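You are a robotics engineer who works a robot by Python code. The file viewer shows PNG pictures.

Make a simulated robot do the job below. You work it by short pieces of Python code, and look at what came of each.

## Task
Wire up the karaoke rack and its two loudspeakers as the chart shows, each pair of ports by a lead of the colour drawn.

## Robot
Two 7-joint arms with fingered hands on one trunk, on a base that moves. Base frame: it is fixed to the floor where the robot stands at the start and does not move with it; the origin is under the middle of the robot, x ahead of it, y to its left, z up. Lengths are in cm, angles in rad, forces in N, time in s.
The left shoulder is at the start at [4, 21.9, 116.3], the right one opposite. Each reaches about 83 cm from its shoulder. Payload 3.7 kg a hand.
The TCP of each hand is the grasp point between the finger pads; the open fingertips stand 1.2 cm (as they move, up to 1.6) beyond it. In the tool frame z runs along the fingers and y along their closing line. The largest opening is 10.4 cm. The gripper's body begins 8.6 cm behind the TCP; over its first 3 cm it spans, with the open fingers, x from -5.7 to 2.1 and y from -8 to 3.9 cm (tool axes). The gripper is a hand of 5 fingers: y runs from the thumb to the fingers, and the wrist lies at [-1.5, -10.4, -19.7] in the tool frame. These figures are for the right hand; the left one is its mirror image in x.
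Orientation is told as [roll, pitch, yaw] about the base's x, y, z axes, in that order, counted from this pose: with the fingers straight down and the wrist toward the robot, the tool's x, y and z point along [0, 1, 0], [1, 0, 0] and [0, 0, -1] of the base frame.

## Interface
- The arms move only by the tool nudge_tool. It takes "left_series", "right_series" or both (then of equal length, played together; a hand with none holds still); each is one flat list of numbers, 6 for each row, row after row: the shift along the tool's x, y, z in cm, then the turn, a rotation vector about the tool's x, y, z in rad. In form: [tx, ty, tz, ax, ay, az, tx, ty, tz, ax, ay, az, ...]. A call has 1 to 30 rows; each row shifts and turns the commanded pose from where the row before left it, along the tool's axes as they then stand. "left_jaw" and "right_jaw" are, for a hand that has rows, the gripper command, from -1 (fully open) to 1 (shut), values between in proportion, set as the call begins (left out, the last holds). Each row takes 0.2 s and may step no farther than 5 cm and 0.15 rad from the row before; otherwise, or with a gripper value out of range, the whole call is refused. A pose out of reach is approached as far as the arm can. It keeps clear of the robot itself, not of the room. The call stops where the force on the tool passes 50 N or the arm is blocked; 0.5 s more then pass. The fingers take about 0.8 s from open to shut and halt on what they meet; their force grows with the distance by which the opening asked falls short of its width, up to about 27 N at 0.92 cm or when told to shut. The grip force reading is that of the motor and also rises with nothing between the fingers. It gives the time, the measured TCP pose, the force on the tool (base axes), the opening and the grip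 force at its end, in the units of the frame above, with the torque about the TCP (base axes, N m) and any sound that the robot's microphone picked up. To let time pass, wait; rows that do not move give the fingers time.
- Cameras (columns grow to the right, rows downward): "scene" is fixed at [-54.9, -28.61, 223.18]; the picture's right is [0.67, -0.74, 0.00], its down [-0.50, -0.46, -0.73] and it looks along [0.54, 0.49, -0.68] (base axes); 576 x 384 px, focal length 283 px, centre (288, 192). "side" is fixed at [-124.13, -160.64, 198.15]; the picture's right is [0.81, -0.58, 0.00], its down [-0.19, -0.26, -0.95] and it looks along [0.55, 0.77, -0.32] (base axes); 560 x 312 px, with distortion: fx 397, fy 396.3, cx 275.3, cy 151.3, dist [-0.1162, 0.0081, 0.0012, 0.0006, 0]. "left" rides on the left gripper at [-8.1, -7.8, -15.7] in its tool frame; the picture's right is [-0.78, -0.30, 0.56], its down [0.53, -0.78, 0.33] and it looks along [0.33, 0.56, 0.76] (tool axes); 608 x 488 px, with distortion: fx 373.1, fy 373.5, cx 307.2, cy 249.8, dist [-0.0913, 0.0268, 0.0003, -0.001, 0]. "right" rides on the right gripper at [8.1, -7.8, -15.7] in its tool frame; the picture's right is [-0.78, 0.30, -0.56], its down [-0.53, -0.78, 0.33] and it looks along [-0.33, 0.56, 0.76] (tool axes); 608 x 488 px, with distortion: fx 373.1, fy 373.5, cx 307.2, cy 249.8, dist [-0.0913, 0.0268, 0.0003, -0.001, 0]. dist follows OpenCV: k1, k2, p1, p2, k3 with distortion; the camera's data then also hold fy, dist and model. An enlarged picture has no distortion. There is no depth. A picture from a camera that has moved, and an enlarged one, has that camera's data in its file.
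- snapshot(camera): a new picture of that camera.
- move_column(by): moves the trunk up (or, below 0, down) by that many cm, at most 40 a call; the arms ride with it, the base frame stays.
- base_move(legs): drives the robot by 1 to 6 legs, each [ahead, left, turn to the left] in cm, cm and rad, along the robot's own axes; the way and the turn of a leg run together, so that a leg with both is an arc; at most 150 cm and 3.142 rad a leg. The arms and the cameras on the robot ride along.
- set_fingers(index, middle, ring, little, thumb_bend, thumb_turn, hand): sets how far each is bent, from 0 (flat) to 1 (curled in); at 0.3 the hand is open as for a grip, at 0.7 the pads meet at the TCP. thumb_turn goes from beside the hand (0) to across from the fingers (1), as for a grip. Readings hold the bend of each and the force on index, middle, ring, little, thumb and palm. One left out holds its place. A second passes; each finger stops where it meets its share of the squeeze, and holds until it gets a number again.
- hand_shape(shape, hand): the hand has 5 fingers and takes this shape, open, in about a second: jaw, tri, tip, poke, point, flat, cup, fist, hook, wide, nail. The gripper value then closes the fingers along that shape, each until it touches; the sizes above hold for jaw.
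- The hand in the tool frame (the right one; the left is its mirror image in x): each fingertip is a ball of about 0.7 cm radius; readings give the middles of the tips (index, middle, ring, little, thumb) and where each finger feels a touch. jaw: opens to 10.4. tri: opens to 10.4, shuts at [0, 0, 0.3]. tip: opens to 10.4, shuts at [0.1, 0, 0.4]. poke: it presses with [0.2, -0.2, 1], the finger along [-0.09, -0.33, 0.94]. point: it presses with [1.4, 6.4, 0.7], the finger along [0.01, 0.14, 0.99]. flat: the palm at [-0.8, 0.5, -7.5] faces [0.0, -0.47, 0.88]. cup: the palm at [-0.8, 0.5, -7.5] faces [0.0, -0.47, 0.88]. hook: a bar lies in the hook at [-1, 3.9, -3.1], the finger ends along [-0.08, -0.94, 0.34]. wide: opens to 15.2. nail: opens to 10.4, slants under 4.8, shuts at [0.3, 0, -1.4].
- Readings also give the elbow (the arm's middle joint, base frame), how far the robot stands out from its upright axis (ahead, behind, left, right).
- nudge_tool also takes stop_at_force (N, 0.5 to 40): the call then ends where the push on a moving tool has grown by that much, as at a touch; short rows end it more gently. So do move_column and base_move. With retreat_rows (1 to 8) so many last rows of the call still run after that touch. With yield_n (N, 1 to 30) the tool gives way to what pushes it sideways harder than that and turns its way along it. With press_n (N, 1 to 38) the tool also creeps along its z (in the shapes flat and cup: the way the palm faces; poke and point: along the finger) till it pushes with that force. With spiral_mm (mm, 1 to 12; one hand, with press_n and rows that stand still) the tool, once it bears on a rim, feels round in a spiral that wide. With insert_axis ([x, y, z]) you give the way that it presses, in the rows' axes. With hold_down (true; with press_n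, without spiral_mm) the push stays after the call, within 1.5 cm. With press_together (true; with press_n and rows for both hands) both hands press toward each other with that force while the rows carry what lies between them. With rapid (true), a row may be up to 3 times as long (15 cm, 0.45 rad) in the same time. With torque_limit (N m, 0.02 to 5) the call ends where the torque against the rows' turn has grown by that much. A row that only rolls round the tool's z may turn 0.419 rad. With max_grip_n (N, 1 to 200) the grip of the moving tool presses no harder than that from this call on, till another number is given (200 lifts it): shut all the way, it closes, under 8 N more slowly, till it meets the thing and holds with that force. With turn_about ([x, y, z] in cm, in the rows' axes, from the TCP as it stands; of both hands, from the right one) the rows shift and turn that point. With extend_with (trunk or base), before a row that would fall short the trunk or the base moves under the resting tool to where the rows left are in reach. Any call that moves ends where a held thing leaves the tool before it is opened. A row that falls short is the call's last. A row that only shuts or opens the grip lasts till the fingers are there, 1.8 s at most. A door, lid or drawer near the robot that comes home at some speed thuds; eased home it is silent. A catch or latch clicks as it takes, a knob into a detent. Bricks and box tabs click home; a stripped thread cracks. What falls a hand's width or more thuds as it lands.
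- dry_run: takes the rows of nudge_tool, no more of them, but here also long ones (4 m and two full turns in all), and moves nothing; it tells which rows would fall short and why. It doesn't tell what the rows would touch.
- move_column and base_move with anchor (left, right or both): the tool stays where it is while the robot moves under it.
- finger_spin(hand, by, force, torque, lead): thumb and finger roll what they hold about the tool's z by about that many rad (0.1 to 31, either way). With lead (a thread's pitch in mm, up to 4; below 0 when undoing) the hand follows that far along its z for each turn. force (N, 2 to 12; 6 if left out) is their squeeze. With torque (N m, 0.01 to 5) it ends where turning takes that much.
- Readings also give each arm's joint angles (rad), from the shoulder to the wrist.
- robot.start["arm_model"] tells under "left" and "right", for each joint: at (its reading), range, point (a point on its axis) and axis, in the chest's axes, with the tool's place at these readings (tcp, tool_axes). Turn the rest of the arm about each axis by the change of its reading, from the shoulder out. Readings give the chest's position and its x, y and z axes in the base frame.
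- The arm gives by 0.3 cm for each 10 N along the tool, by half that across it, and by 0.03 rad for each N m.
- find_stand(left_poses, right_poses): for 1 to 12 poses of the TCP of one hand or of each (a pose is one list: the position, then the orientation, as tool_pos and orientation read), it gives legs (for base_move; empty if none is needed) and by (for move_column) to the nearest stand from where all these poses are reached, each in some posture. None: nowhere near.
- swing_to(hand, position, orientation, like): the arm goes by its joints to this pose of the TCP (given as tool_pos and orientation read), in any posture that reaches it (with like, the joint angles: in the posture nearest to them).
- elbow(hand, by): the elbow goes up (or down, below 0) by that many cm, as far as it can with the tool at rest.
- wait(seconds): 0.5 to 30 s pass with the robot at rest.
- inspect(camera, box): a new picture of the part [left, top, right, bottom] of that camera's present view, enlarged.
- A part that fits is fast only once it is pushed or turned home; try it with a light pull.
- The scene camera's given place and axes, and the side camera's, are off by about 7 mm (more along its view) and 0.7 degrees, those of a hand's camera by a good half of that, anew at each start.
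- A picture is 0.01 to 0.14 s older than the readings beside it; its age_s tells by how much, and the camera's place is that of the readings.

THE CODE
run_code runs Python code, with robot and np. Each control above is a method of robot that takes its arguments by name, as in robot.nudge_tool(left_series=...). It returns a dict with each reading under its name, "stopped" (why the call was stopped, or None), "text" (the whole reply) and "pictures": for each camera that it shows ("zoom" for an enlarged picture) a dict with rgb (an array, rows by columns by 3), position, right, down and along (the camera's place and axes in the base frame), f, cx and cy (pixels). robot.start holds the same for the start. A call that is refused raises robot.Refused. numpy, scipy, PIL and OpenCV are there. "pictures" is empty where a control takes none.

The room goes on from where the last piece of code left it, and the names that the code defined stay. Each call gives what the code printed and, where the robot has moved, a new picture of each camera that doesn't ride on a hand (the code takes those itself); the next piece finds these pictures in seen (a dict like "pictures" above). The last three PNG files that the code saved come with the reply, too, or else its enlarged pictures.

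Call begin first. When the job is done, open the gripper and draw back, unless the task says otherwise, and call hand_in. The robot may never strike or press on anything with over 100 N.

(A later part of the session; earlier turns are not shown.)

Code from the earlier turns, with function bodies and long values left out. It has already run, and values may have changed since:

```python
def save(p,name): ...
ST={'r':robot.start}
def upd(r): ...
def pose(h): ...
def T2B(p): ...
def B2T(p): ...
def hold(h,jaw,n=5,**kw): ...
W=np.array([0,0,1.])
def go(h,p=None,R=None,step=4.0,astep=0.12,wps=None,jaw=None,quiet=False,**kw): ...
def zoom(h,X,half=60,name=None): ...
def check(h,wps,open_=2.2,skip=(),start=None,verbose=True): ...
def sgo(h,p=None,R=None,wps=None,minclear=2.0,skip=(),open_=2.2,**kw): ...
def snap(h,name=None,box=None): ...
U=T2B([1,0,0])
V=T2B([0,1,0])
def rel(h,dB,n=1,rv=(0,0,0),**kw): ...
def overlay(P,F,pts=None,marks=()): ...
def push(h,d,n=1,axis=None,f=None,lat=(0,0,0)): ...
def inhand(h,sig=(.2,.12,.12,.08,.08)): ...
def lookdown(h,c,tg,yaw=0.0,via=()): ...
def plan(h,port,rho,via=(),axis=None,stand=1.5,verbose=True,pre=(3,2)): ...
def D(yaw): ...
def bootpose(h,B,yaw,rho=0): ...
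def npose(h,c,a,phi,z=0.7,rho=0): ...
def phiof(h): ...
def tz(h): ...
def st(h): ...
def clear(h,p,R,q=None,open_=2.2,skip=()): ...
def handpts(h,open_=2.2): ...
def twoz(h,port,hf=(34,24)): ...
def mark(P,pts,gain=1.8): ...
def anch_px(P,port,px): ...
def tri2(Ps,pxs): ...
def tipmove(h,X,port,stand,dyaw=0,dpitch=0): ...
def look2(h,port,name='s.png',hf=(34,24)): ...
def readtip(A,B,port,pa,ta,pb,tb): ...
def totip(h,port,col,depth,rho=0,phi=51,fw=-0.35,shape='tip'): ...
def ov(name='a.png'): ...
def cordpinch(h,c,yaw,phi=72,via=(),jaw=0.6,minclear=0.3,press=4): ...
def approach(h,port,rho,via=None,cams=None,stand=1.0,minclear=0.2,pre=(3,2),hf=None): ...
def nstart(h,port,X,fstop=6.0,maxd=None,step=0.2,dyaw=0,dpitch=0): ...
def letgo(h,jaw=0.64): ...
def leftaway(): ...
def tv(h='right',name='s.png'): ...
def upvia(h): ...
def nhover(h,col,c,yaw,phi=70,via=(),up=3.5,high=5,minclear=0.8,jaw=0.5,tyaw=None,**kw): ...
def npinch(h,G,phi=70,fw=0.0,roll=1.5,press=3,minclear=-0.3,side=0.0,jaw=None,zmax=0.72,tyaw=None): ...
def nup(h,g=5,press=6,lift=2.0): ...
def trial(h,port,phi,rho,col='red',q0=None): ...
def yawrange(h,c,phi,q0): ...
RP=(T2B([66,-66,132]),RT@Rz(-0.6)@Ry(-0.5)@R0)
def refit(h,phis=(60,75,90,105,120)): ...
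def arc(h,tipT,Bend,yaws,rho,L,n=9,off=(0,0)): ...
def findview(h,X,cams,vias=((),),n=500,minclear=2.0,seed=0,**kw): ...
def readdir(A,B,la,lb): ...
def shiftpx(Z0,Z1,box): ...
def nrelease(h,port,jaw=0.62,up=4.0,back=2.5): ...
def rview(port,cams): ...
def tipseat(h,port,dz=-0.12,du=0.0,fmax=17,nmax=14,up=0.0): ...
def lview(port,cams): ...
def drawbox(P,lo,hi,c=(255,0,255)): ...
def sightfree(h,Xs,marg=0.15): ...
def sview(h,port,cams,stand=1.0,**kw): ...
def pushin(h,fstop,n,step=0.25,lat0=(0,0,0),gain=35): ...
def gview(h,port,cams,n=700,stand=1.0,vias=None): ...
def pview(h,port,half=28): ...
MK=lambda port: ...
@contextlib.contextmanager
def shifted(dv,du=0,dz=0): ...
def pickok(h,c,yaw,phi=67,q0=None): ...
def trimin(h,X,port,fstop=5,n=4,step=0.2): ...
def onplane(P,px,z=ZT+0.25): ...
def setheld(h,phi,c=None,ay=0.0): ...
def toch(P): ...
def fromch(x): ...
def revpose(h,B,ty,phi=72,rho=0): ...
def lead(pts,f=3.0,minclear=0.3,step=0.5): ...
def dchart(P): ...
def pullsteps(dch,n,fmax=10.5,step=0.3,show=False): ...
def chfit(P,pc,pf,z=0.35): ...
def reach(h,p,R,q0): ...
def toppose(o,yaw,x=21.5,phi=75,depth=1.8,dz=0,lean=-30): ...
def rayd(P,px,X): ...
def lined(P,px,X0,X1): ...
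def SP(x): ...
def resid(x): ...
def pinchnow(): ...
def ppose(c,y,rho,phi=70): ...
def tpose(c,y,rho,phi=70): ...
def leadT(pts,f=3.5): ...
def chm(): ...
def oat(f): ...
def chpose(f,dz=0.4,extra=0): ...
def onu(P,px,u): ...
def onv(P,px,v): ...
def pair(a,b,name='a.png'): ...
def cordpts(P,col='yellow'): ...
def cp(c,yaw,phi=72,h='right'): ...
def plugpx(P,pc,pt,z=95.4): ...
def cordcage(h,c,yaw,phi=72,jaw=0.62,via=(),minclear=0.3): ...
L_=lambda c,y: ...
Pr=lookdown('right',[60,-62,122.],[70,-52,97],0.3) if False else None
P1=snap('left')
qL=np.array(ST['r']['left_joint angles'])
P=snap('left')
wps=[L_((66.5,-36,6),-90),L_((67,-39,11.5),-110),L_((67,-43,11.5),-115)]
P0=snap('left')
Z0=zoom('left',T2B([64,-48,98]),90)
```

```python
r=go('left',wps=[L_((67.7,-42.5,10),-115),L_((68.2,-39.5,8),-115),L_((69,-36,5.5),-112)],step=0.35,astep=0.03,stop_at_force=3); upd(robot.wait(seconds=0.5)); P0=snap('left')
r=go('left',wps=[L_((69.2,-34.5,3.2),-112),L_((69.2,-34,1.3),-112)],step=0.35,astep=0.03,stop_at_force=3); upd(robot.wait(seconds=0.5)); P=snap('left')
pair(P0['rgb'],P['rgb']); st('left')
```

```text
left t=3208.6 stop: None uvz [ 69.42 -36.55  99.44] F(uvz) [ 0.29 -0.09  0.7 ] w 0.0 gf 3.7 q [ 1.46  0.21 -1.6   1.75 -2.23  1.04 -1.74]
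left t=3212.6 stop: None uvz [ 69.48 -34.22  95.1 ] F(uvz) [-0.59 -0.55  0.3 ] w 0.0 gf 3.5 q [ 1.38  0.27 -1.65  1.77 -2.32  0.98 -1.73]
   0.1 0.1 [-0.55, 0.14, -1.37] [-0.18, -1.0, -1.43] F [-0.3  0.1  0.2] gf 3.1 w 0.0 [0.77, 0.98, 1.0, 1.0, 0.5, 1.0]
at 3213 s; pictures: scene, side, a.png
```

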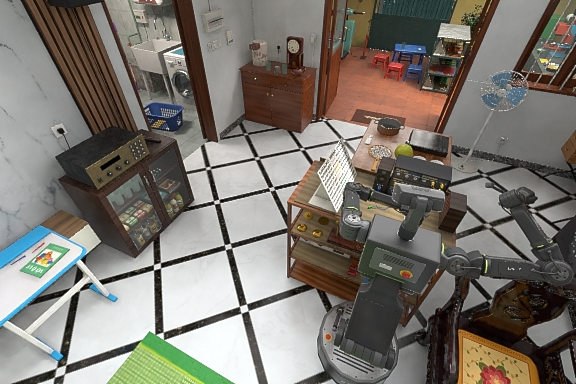

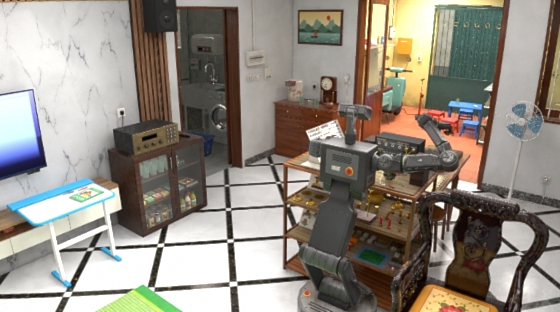

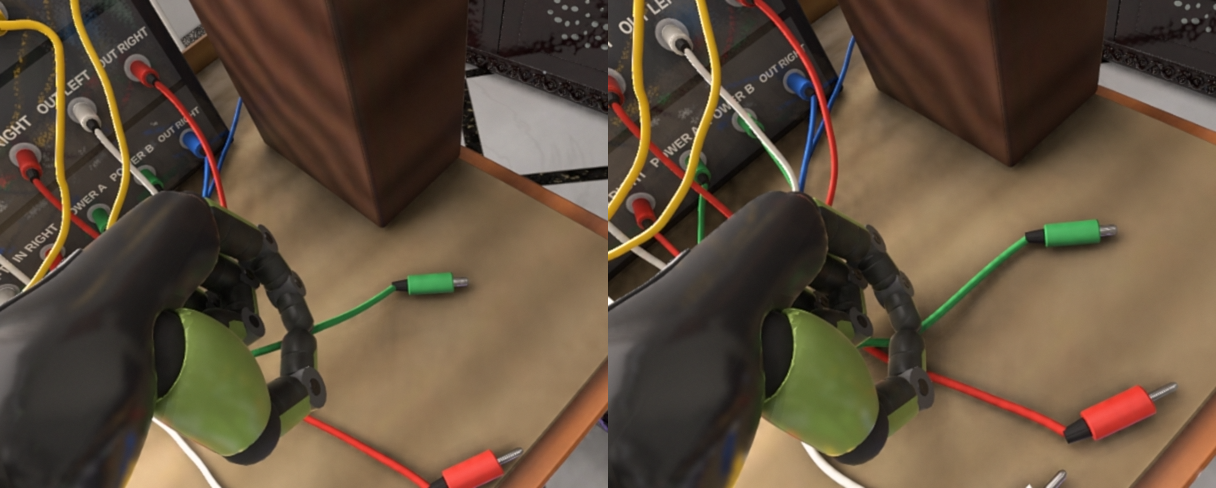

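```python
c_,y_=plugpx(P,(463,233),(506,230),95.3); print(pickok('left',c_,y_,64,qL))
r=go('left',wps=[L_((67.3,-33,1.3),-122)],step=0.35,astep=0.03,stop_at_force=3); upd(robot.wait(seconds=0.7)); P=snap('left'); save(P,'a.png')
```

```text
plug [ 67.7 -43.4  95.3] -135.0
(0.44, -0.1)
left t=3214.9 stop: None uvz [ 67.61 -33.24  95.33] F(uvz) [ 0.04 -0.54  0.  ] w 0.0 gf 3.7 q [ 1.41  0.33 -1.67  1.82 -2.21  0.89 -1.92]
at 3216 s; pictures: scene, side, a.png
```

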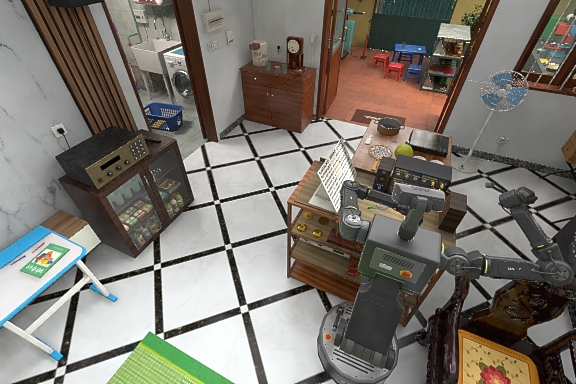

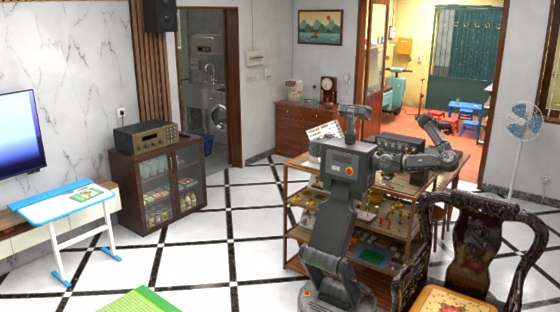

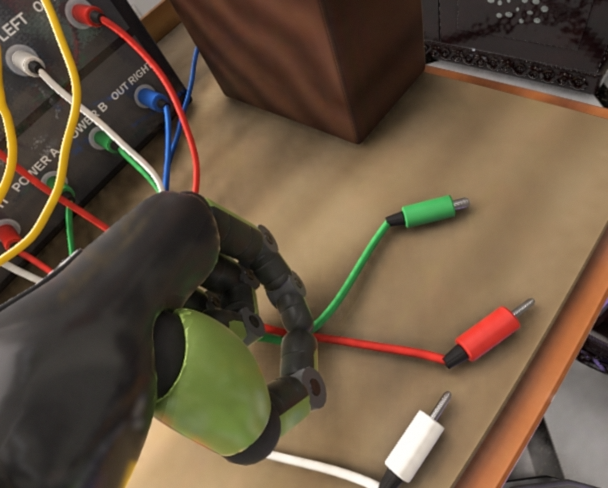

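```python
c_,y_=plugpx(P,(429,211),(469,203),95.3); print([(ty,pickok('left',c_,ty,64,qL)) for ty in (y_,y_+10,y_+20)])
```

```text
plug [ 66.5 -42.4  95.3] -136.9
[(np.float64(-136.91224902806482), (0.48, 1.2)), (np.float64(-126.91224902806482), (0.49, 0.7)), (np.float64(-116.91224902806482), (0.49, 0.6))]
at 3216 s; pictures: none, as the robot has not moved
```

```python
r=go('left',wps=[L_((67.4,-31.7,1.3),-125),L_((67.4,-31.7,0.8),-125)],step=0.35,astep=0.03,stop_at_force=3); upd(robot.wait(seconds=0.5))
hold('left',0.55,n=4,max_grip_n=200); rel('left',W*5,5); upd(robot.wait(seconds=0.7)); P=snap('left'); save(P,'a.png')
```

```text
left t=3217.2 stop: None uvz [ 67.77 -32.04  94.74] F(uvz) [-0.09 -0.29  0.3 ] w 0.0 gf 3.6 q [ 1.41  0.37 -1.69  1.81 -2.16  0.82 -2.02]
at 3221 s; pictures: scene, side, a.png
```

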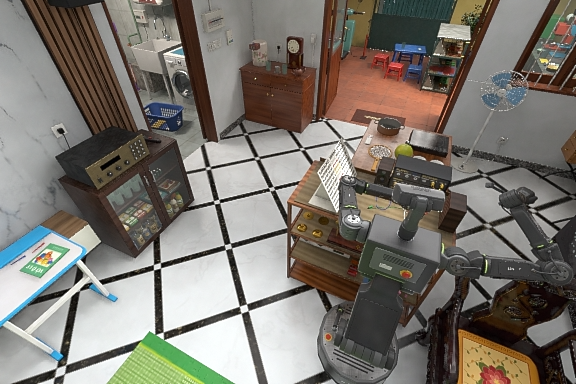

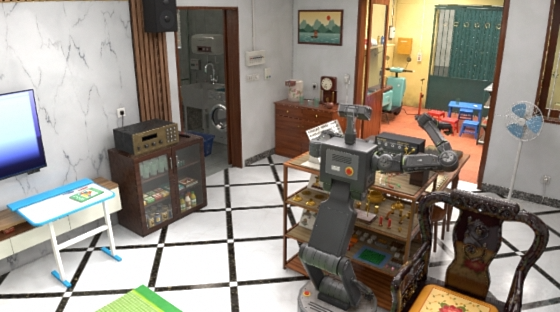

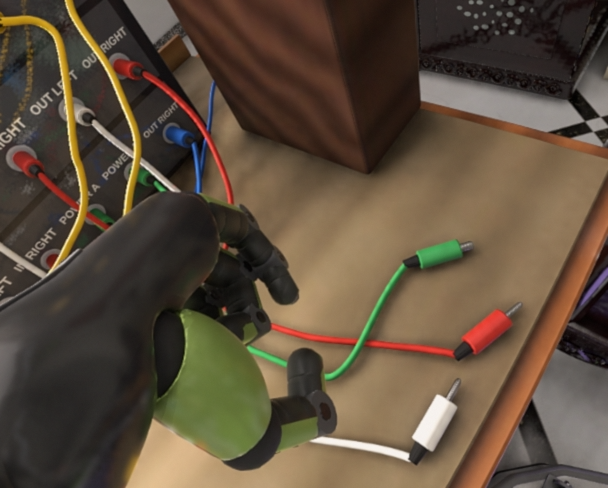

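```python
c_,y_=plugpx(P,(439,254),(472,245),95.3); print(pickok('left',c_,y_,64,qL))
G=nhover('left','green',c_,y_,phi=64,jaw=0.55,high=0,minclear=0.5)
```

```text
plug [ 65.4 -41.1  95.3] -134.1
(0.53, 2.6)
green c [ 65.44 -41.16  95.3 ] yaw -134.1 pitch 4.3 r 0.577 L 2.600 [(0.39, 99)]
at 3223 s; pictures: scene, side, 3816_zoom.png
```

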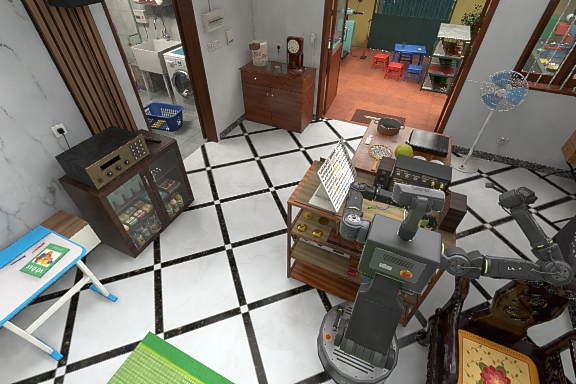

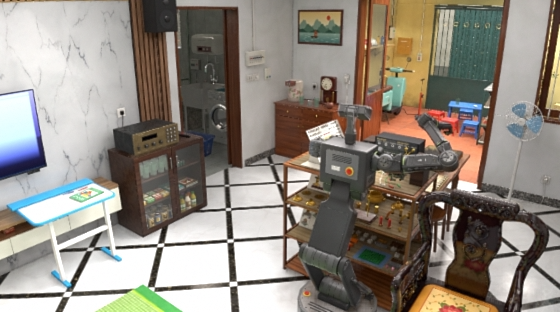

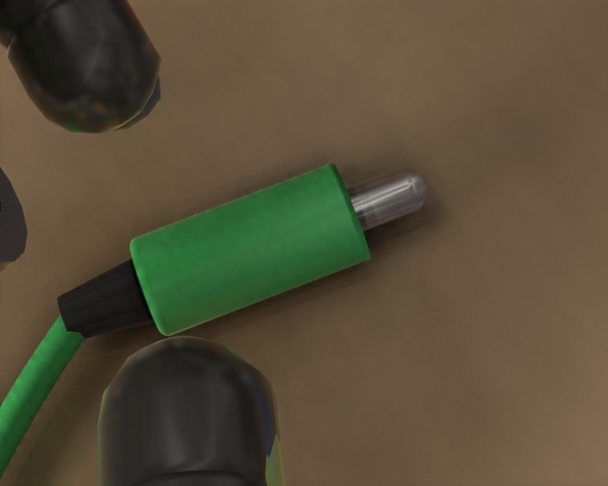

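```python
a,G2=npinch('left',G,phi=64,fw=-0.3)
F=nup('left',g=16,press=6)
pair(ST['Zd']['rgb'],overlay(F['Z'],F))
via=[bootpose('left',(68,-37,101),-100,0),bootpose('left',(70,-35,106),-60,-20),bootpose('left',(74,-33,111),-25,-40),bootpose('left',(79,-31,113.5),0,-48)]
for rho in (-42,-48,-55): 
    c=plan('left','T4',rho,via=via,stand=1.1,verbose=True,pre=(2,0.7))
```

```text
tips z-ZT [0.49 0.57] F [0.5 0.9 3.4] [0.0, 0.0, 0.0, 0.1, 3.2, 0.0] [None, None, None, None, [0.33, -2.15, -0.71]]
  closed  [16.6, 0.1, 0.0, 0.1, 16.8, 0.0] 0.54 [0.51 0.59]
  held 7.5 7.4 ct [-0.58 -0.25 -1.38] at [-0.9  -0.06  0.44] [(0.33, 82)] tips [-0.38, 0.79, -1.34] [-0.28, -1.26, -1.55]
  phi 64.1 [-0.05  0.25]
   7.5 7.4 [-0.38, 0.79, -1.34] [-0.28, -1.26, -1.55] F [-0.  -0.1 -0.2] gf 7.3 w 0.47 [0.75, 1.0, 1.0, 1.0, 0.5, 1.0]
check left clear (0.8, 'rack', 'hand', 9) margin 0.24 err 0.00 q [ 1.77 -0.16 -1.66  0.65 -1.57  1.41 -0.43]
check left clear (0.8, 'rack', 'hand', 9) margin 0.32 err 0.00 q [ 1.75 -0.08 -1.63  0.76 -1.54  1.34 -0.39]
check left clear (0.8, 'rack', 'hand', 9) margin 0.40 err 0.00 q [ 1.72  0.   -1.59  0.85 -1.52  1.26 -0.35]
at 3232 s; pictures: scene, side, a.png
```

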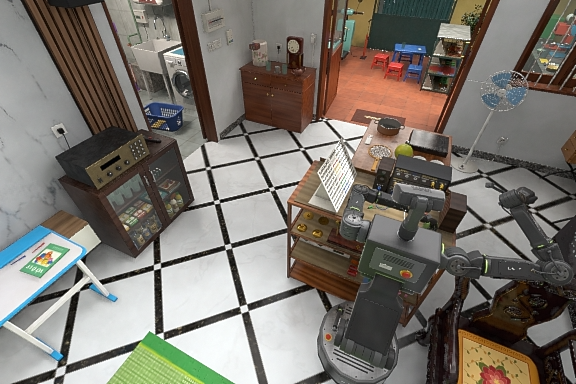

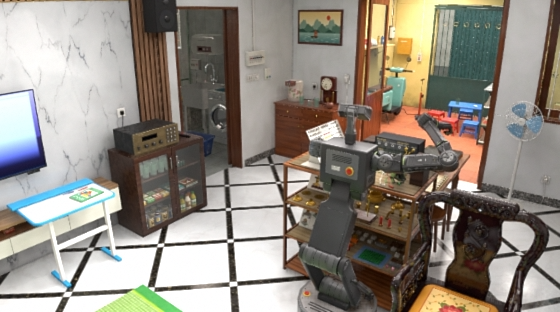

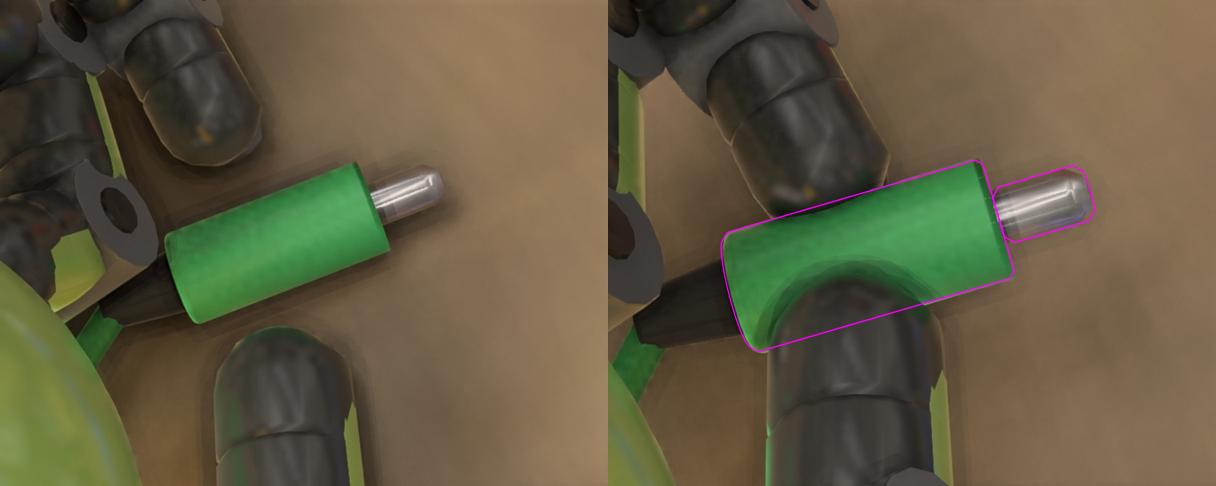

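```python
sgo('left',wps=via[:3],minclear=0.5,skip=('tips',),open_=1.3,step=0.8,astep=0.05,stop_at_force=4); upd(robot.wait(seconds=0.5)); st('left')
Pr=lookdown('right',[62,-52,128.],[80,-38,102],0.3)
pair(snap('left')['rgb'],Pr['rgb'])
```

```text
left t=3242.1 stop: None uvz [ 75.72 -34.77 109.66] F(uvz) [ 0.26 -0.18 -0.3 ] w 0.47 gf 7.3 q [ 1.53  0.04 -1.25  1.43 -1.93  1.68 -0.38]
   7.3 6.9 [-0.38, 0.79, -1.34] [-0.28, -1.26, -1.55] F [0.1 0.3 0.2] gf 7.4 w 0.47 [0.75, 1.0, 1.0, 1.0, 0.5, 1.0]
Traceback (most recent call last):
  File "code467", line 2, in <module>
    Pr=lookdown('right',[62,-52,128.],[80,-38,102],0.3)
  File "code82", line 7, in lookdown
    p,R=campose(h,T2B(c),T2B(tg),Rnear=RT@Rz(yaw)@R0); sgo(h,wps=list(via)+[(p,R)],quiet=True); upd(robot.wait(seconds=0.5)); return snap(h)
                                                       ~~~^^^^^^^^^^^^^^^^^^^^^^^^^^^^^^^^^^^^
  File "code32", line 50, in sgo
    if c['clear'][0]<minclear or c['err']>0.5: raise RuntimeError('unsafe path %s %s margin %.2f err %.2f q %s'%(h,c['clear'],c['margin'],c['err'],c['end'][2]))
                                               ^^^^^^^^^^^^^^^^^^^^^^^^^^^^^^^^^^^^^^^^^^^^^^^^^^^^^^^^^^^^^^^^^^^^^^^^^^^^^^^^^^^^^^^^^^^^^^^^^^^^^^^^^^^^^^^^^
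RuntimeError: unsafe path right (0.2, 'spkR', 'tip', 0) margin 0.02 err 3.73 q [ 1.13  1.21 -0.85  1.8  -1.2   1.15 -2.98]
at 3243 s; pictures: scene, side
```

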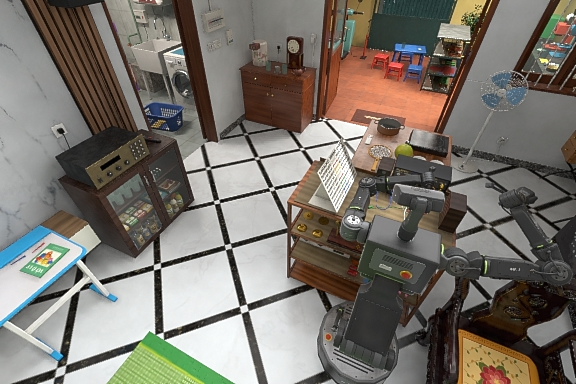

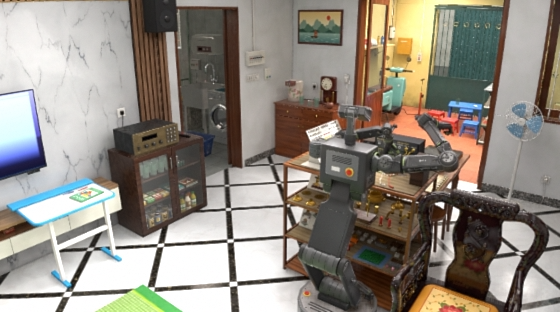

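```python
F=inhand('left',sig=(.1,.08,.08,.05,.05)); print(phiof('left'))
pair(snap('left')['rgb'],snap('right')['rgb']); save(snap('scene',box=[385,160,455,220]),'b.png')
```

```text
held 7.3 6.9 ct [-0.58 -0.26 -1.37] at [-0.89 -0.05  0.44] [(0.48, 82)] tips [-0.38, 0.79, -1.34] [-0.28, -1.26, -1.55]
63.544016975927484
at 3243 s; pictures: a.png, b.png
```

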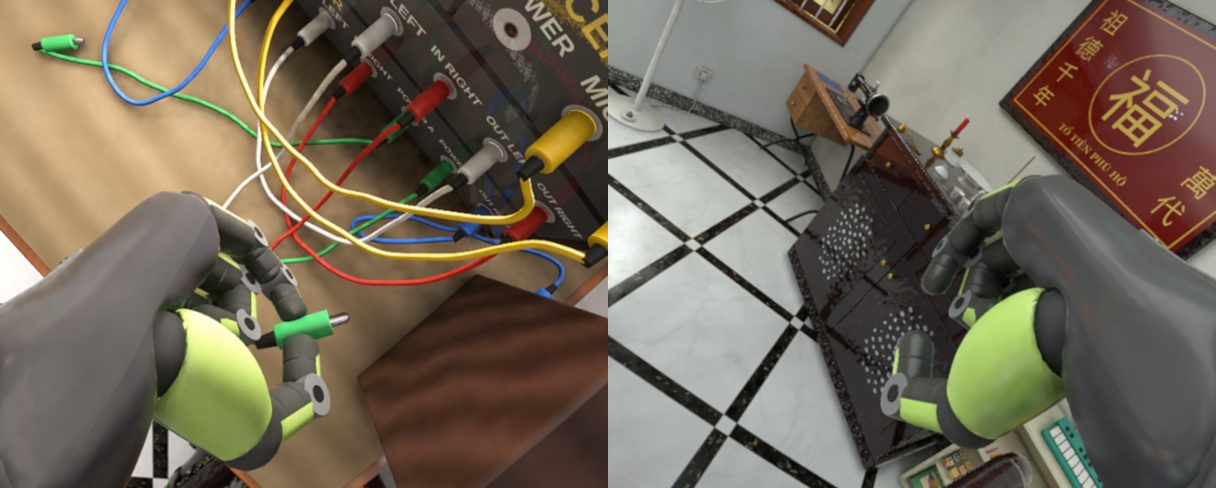

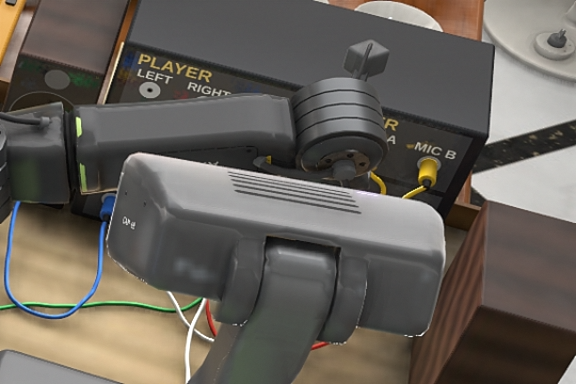

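```python
wps,c=plan('left','T4',-48,via=[bootpose('left',(78,-30.5,114),0,-48)],stand=1.1,pre=(2,0.7))
sgo('left',wps=wps,minclear=0.2,skip=('tips',),open_=1.3,step=0.7,astep=0.05,stop_at_force=4); upd(robot.wait(seconds=0.5)); st('left')
ok=sview('right','T4',[[80,-52,128],[78,-54,126],[76,-52,126],[82,-50,130],[74,-50,124]],n=1200)
A,B=look2('left','T4',hf=(40,26))
```

```text
check left clear (0.8, 'rack', 'hand', 9) margin 0.33 err 0.00 q [ 1.76 -0.07 -1.63  0.77 -1.56  1.34 -0.37]
left t=3248.7 stop: None uvz [ 87.86 -30.85 110.91] F(uvz) [-0.44 -0.07 -0.5 ] w 0.5 gf 7.1 q [ 1.58 -0.03 -1.25  0.95 -1.94  1.54 -0.3 ]
   7.0 6.4 [-0.37, 0.8, -1.42] [-0.28, -1.26, -1.55] F [-0.3  0.1 -0.3] gf 7.1 w 0.5 [0.75, 1.0, 1.0, 1.0, 0.5, 1.0]
  candidates 10
  cam [ 83.65 -48.9  135.16] tcp [ 86.12 -41.92 117.88]
None T4
at 3253 s; pictures: scene, side, s.png
```

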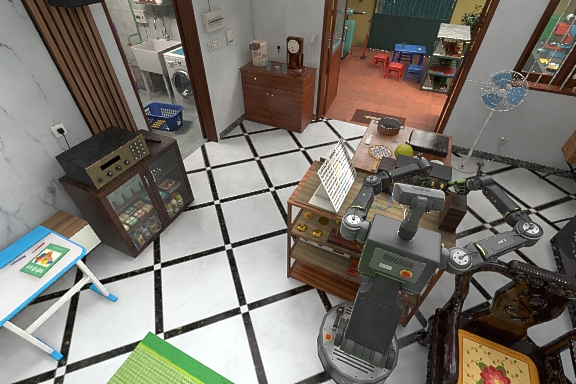

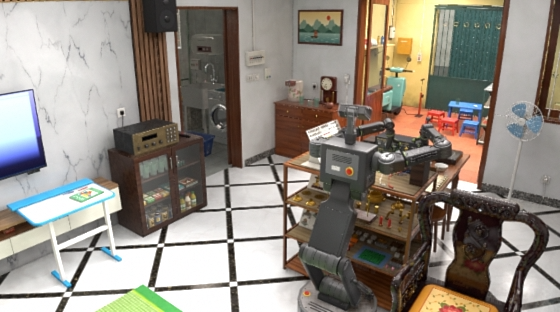

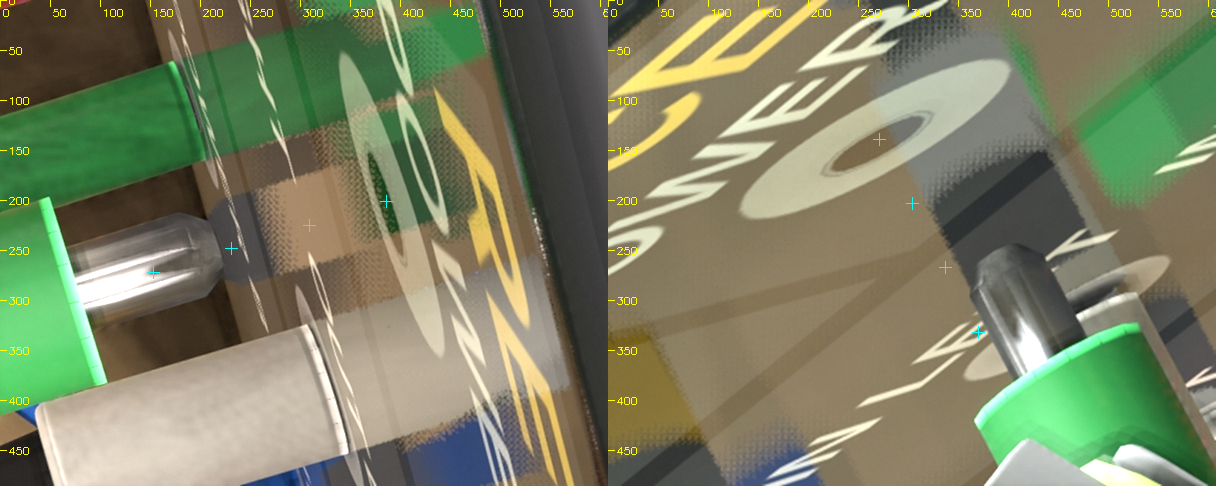

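```python
X=readtip(A,B,'T4',(389,205),(217,250),(273,146),(391,253))
y,pt=readdir(A,B,[(76,290),(217,250)],[(447,368),(392,255)])
print(B2T(A['position']),B2T(B['position']))
A2,B2=look2('left','T4',hf=(70,50),name='a.png')
```

```text
tip-port [-1.04 -0.14 -0.38] [0.031, 0.031] pinch->tip yaw -3.0 pitch -6.0
  dir yaw -1.3 pitch -0.7 (planes 64 deg apart)
[ 89.   -22.48 127.95] [ 83.51 -48.84 135.24]
None None
at 3253 s; pictures: a.png
```

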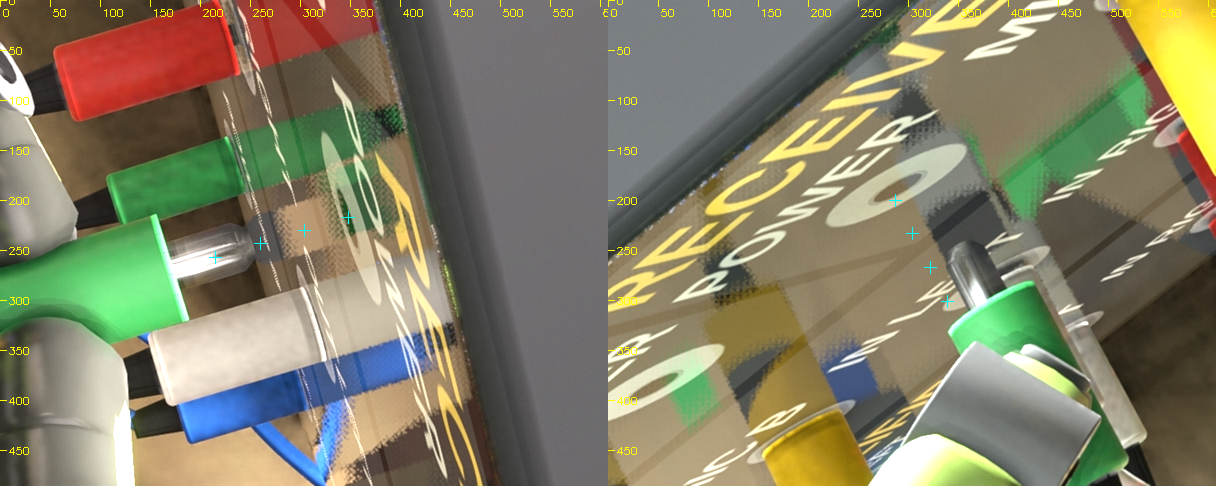

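```python
r=tipmove('left',X,'T4',0.55,1.3,1.5); st('left')
A,B=look2('left','T4',hf=(40,26))
```

```text
7.2 6.4 [-0.36, 0.8, -1.29] [-0.28, -1.26, -1.55] F [-0.4  0.1  0.2] gf 7.1 w 0.43 [0.75, 1.0, 1.0, 1.0, 0.5, 1.0]
None None
at 3255 s; pictures: scene, side, s.png
```

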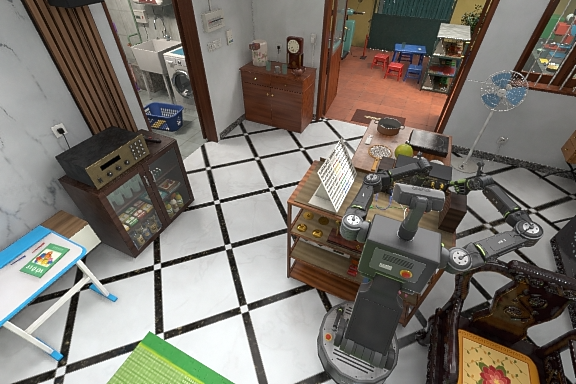

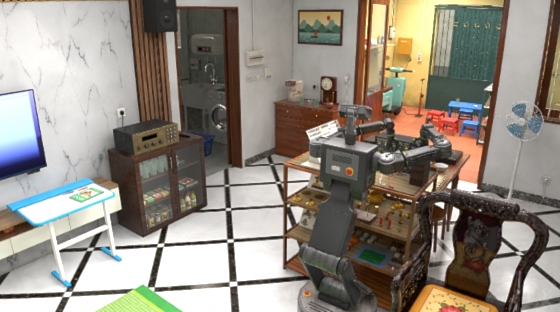

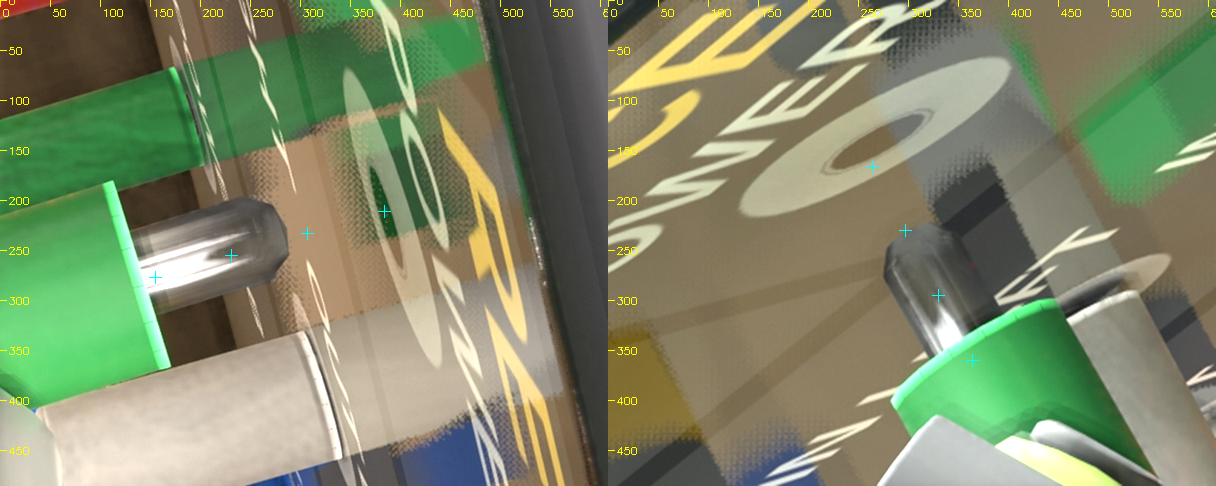

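```python
X=readtip(A,B,'T4',(390,217),(281,234),(272,144),(305,232))
r=trimin('left',X,'T4',fstop=5,n=3,step=0.18)
A,B=look2('left','T4',hf=(50,36))
```

```text
tip-port [-0.66  0.09  0.  ] [0.029, 0.029] pinch->tip yaw -1.5 pitch -4.0
  trim [ 0.   -0.09 -0.  ] 0.66
  push 0.54  uvz [ 88.98 -30.84 111.3 ] F [-0.4 -0.  -0.2] T [ 0.    0.   -0.01] fing 7.1 6.3  
  push 0.18  uvz [ 88.91 -30.78 111.38] F [-1.  -0.5 -0.4] T [-0.01  0.    0.02] fing 7.0 6.8  
  push 0.18  uvz [ 89.12 -30.87 111.18] F [-2.2 -0.  -1.1] T [-0.02 -0.02  0.  ] fing 10.7 8.9  
  push 0.18  uvz [ 89.26 -30.89 111.35] F [-2.6 -1.3  0.2] T [-0.01 -0.05  0.01] fing 13.2 13.5  
   13.2 13.5 [-0.43, 0.86, -1.34] [-0.28, -1.26, -1.55] F [-2.6 -1.3  0.2] gf 16.1 w 0.48 [0.75, 1.0, 1.0, 1.0, 0.5, 1.0]
None None
at 3261 s; pictures: scene, side, s.png
```

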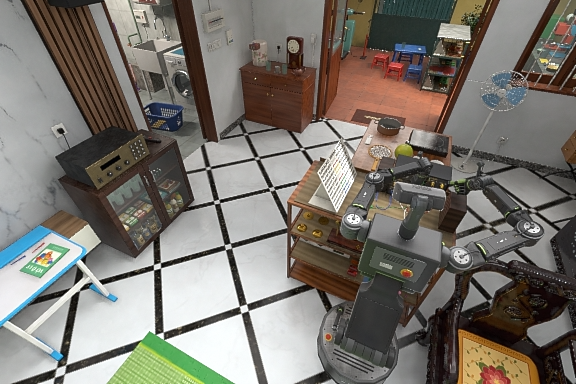

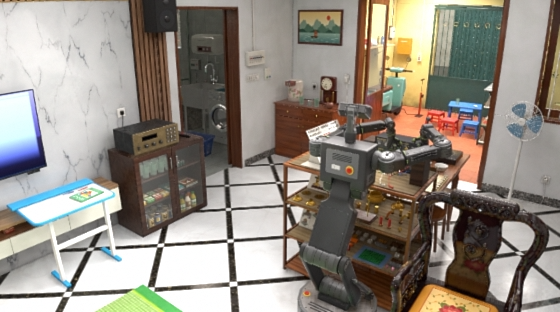

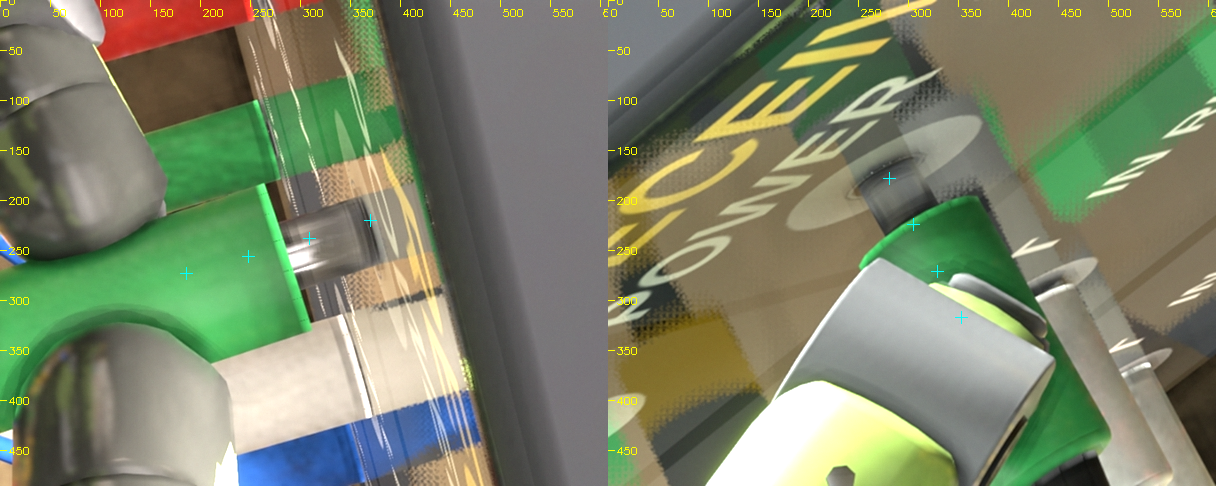

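```python
hold('left',1,n=2,max_grip_n=22)
r=pushin('left',17,8,step=0.2)
A,B=look2('left','T4',hf=(50,36))
```

```text
push 0.20  uvz [ 89.41 -31.   111.31] F [-5.4 -0.6  0.2] T [ 0.01 -0.07  0.  ] fing 19.4 19.3  
  push 0.20  uvz [ 89.5  -30.89 111.28] F [-9.2 -0.  -0.6] T [-0.   -0.08  0.05] fing 20.0 18.9  
  push 0.20  uvz [ 89.56 -30.82 111.26] F [-10.5  -0.   -0.4] T [-0.01 -0.09  0.02] fing 20.3 19.0  
  push 0.20  uvz [ 89.68 -30.82 111.23] F [-11.5  -0.2   0.2] T [ 0.01 -0.08  0.07] fing 21.5 20.2  
  push 0.20  uvz [ 89.93 -30.81 111.22] F [-9.7  0.9  0.4] T [-0.   -0.07  0.07] fing 21.8 20.3 ['heard: snap'] 
   21.8 20.3 [-0.43, 0.86, -1.34] [-0.21, -1.21, -1.52] F [-9.7  0.9  0.4] gf 22.1 w 0.34 [0.75, 1.0, 1.0, 1.0, 0.5, 1.0]
None None
at 3266 s; pictures: scene, side, s.png
```

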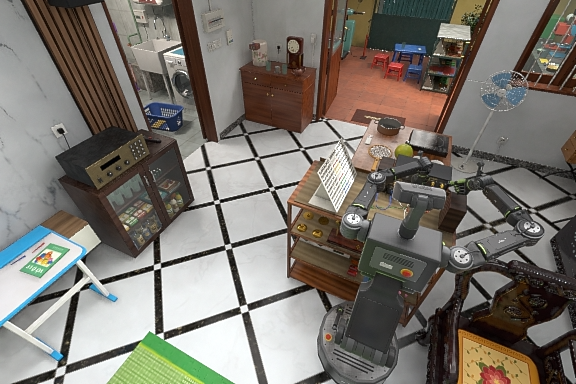

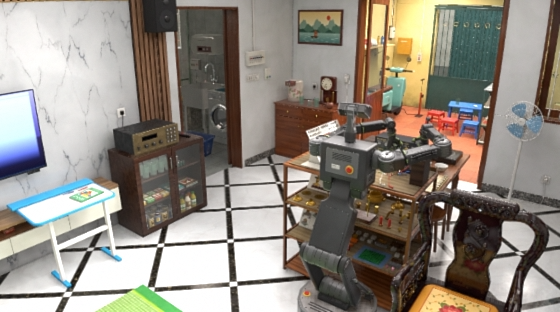

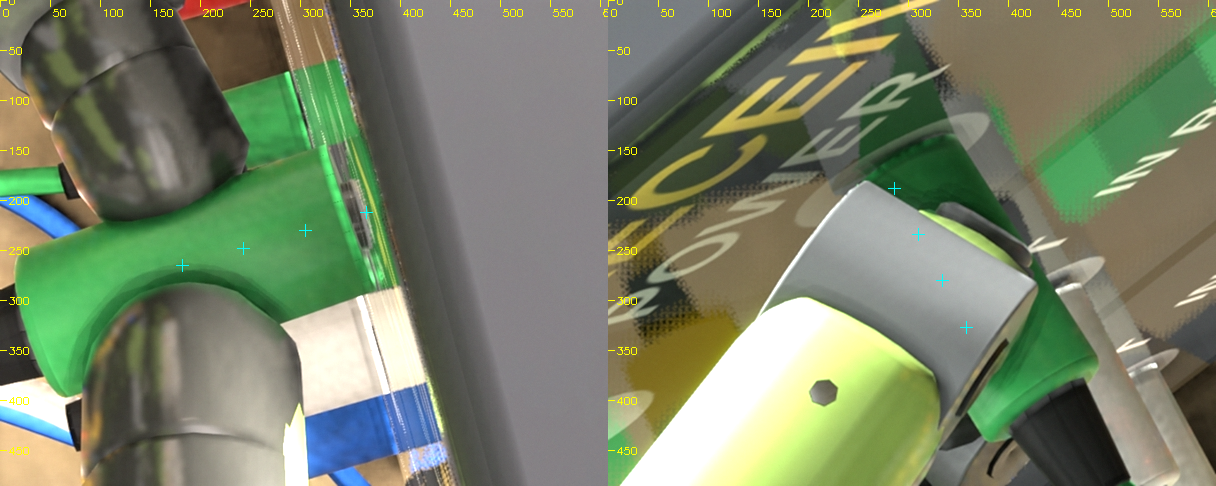

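```python
r=push('left',0.12)
p,R=pose('right'); sgo('right',p+W*6-V*8-U*6,R,skip=('tips',))
nrelease('left','T4',jaw=0.64)
Pl,Pr=ov(); save(Pr,'b.png')
```

```text
push 0.12  uvz [ 89.95 -30.79 111.23] F [-11.8   0.3  -0.4] T [-0.01 -0.08  0.09] fing 21.9 20.5  
right t=3268.8 stop: None uvz [ 80.1  -50.14 123.93] F(uvz) [-0.47 -0.17 -0.1 ] w 2.36 gf 0.1 q [ 2.08  1.14 -1.71  1.64 -1.36  1.16 -1.31]
  pull test 3.2 N 19.4
at 3283 s; pictures: scene, side, a.png, b.png
```

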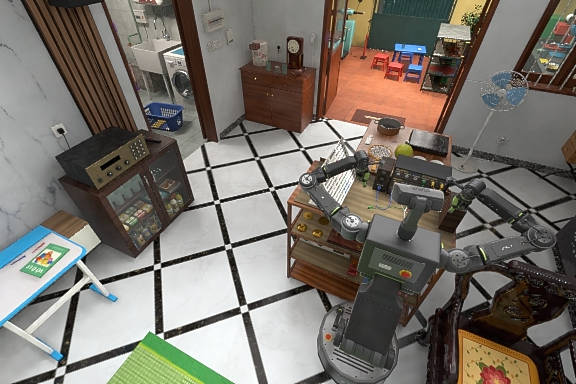

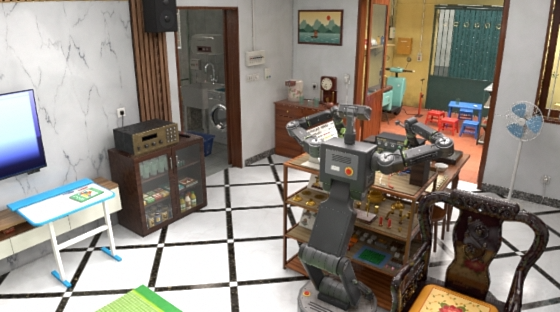

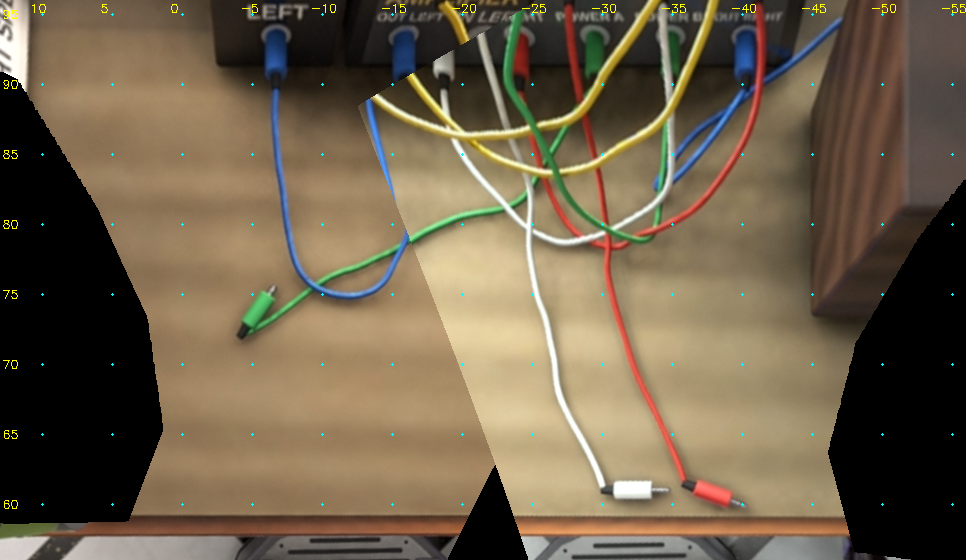

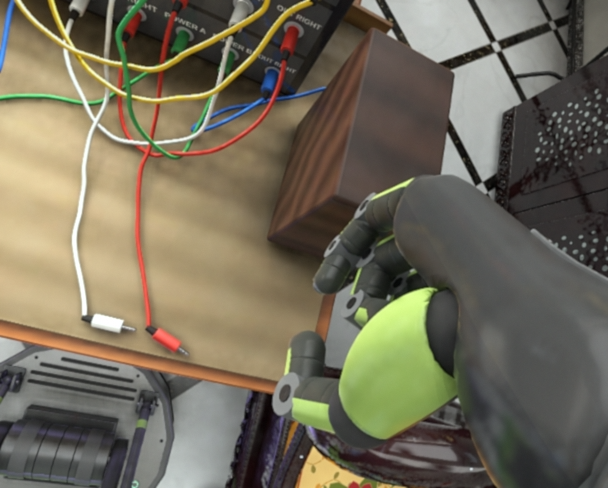

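```python
sgo('right',*RP)
G=nhover('left','green',(73.7,-5.4),-35,phi=64,jaw=0.55,high=4)
pair(G['Z']['rgb'],snap('left')['rgb'])
```

```text
right t=3285.1 stop: None uvz [ 66.1  -66.23 132.01] F(uvz) [0.14 0.79 0.  ] w 2.36 gf 0.0 q [ 2.43  1.39 -1.61  2.16 -2.13  1.78 -2.08]
green c [73.56 -5.39 95.31] yaw -37.2 pitch 4.0 r 0.577 L 2.600 [(0.36, 99)]
at 3289 s; pictures: scene, side, a.png
```

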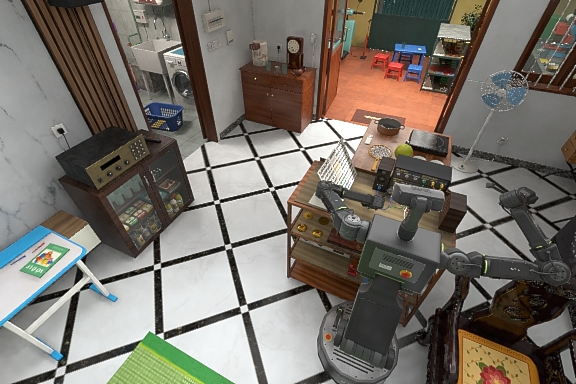

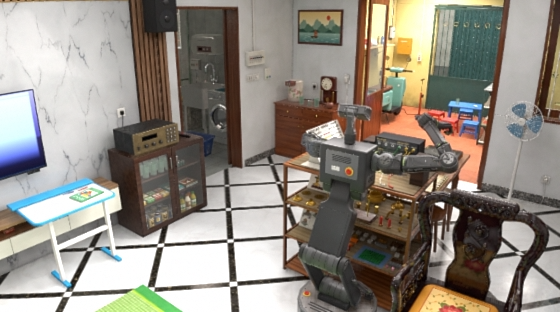

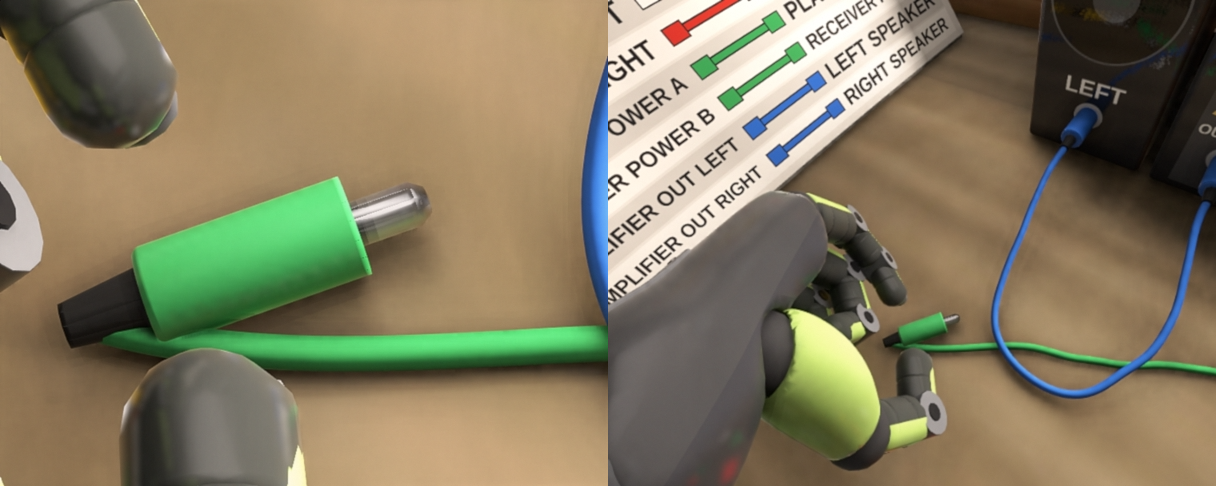

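```python
Z=G['Z']
for px in [(105,340),(300,354),(450,352),(500,349),(600,344),(432,200)]: print(px,onplane(Z,px,94.9).round(2))
cc=onplane(Z,(480,350),94.9); cB=T2B([cc[0],cc[1],95]); pg,Rg=npose('left',cB,D(-60),72)
hold('left',0.72,n=4,max_grip_n=200)
sgo('left',pg+W*3.5-D(-60)*1.6,Rg,skip=('tips','table'),minclear=0.5,step=1); upd(robot.wait(seconds=0.5))
Z2=zoom('left',cB,80); pair(Z['rgb'],mark(Z2,[(T2B([cc[0],cc[1],94.9]),(255,0,255))],1.0))
```

```text
(105, 340) [71.87 -4.42 94.9 ]
(300, 354) [73.07 -6.42 94.9 ]
(450, 352) [74.08 -7.82 94.9 ]
(500, 349) [74.43 -8.27 94.9 ]
(600, 344) [75.12 -9.15 94.9 ]
(432, 200) [75.49 -6.61 94.9 ]
left t=3291.5 stop: None uvz [73.53 -6.8  97.38] F(uvz) [0.31 0.32 0.1 ] w 1.4 gf 0.1 q [ 1.46  0.86 -1.68  2.12 -2.44  1.36 -1.13]
at 3292 s; pictures: scene, side, a.png
```

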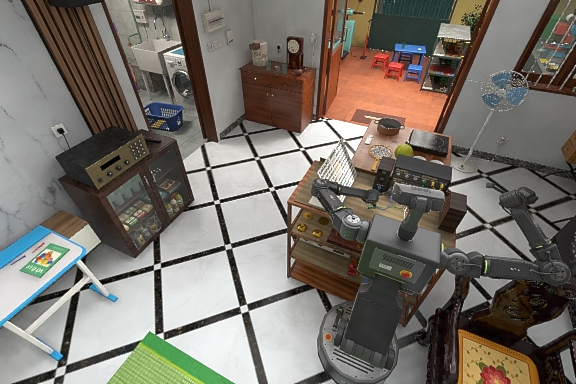

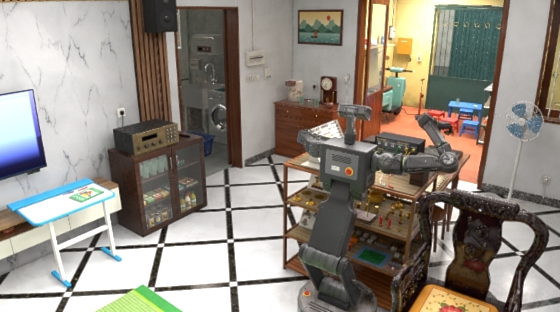

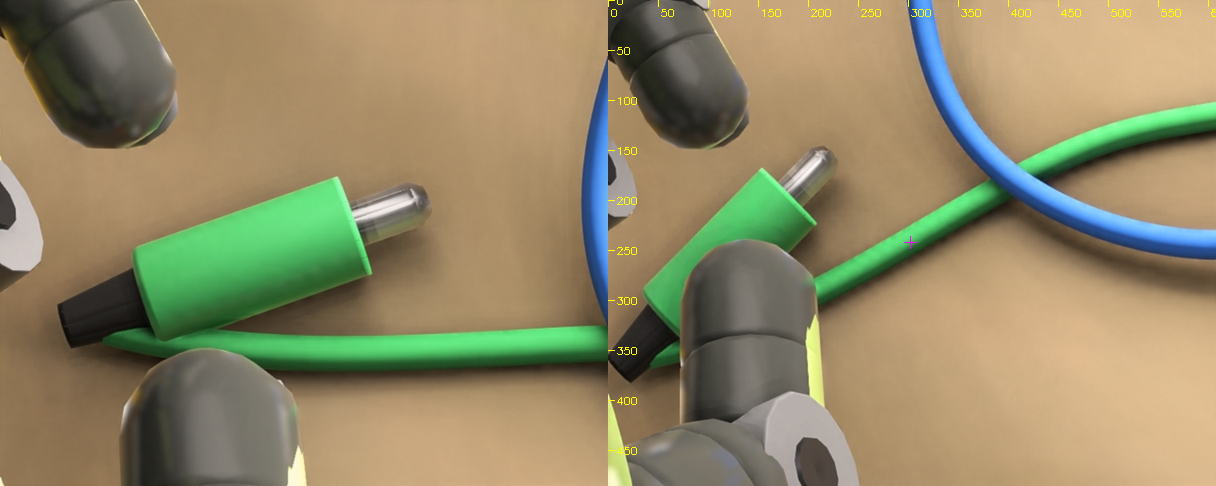

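```python
cc=onplane(Z2,(314,236),94.9); print(cc)
Ps=cordcage('left',cc,-57,jaw=0.72); pair(Ps[0]['rgb'],Ps[1]['rgb'])
```

```text
[74.4  -8.25 94.9 ]
  down: tips z-ZT [0.57 0.49] F [-0.3  0.1  1.3] [0.1, 0.0, 0.1, 0.0, 0.7, 0.0]
  tips z-ZT [0.54 0.52] F [-0.4  0.6  3.1] [0.0, 0.0, 0.0, 0.0, 3.2, 0.0] [None, None, None, None, [0.17, -1.78, -0.76]]
  closed  [0.1, 0.0, 0.0, 0.0, 4.3, 0.1] 0.01 [0.37 0.48]
   0.0 0.0 [-0.43, 0.33, -1.26] [-0.17, -1.01, -1.53] F [-0.   0.  -0.1] gf 3.6 w 0.01 [0.76, 0.98, 1.0, 1.0, 0.5, 1.0]
at 3304 s; pictures: scene, side, a.png
```

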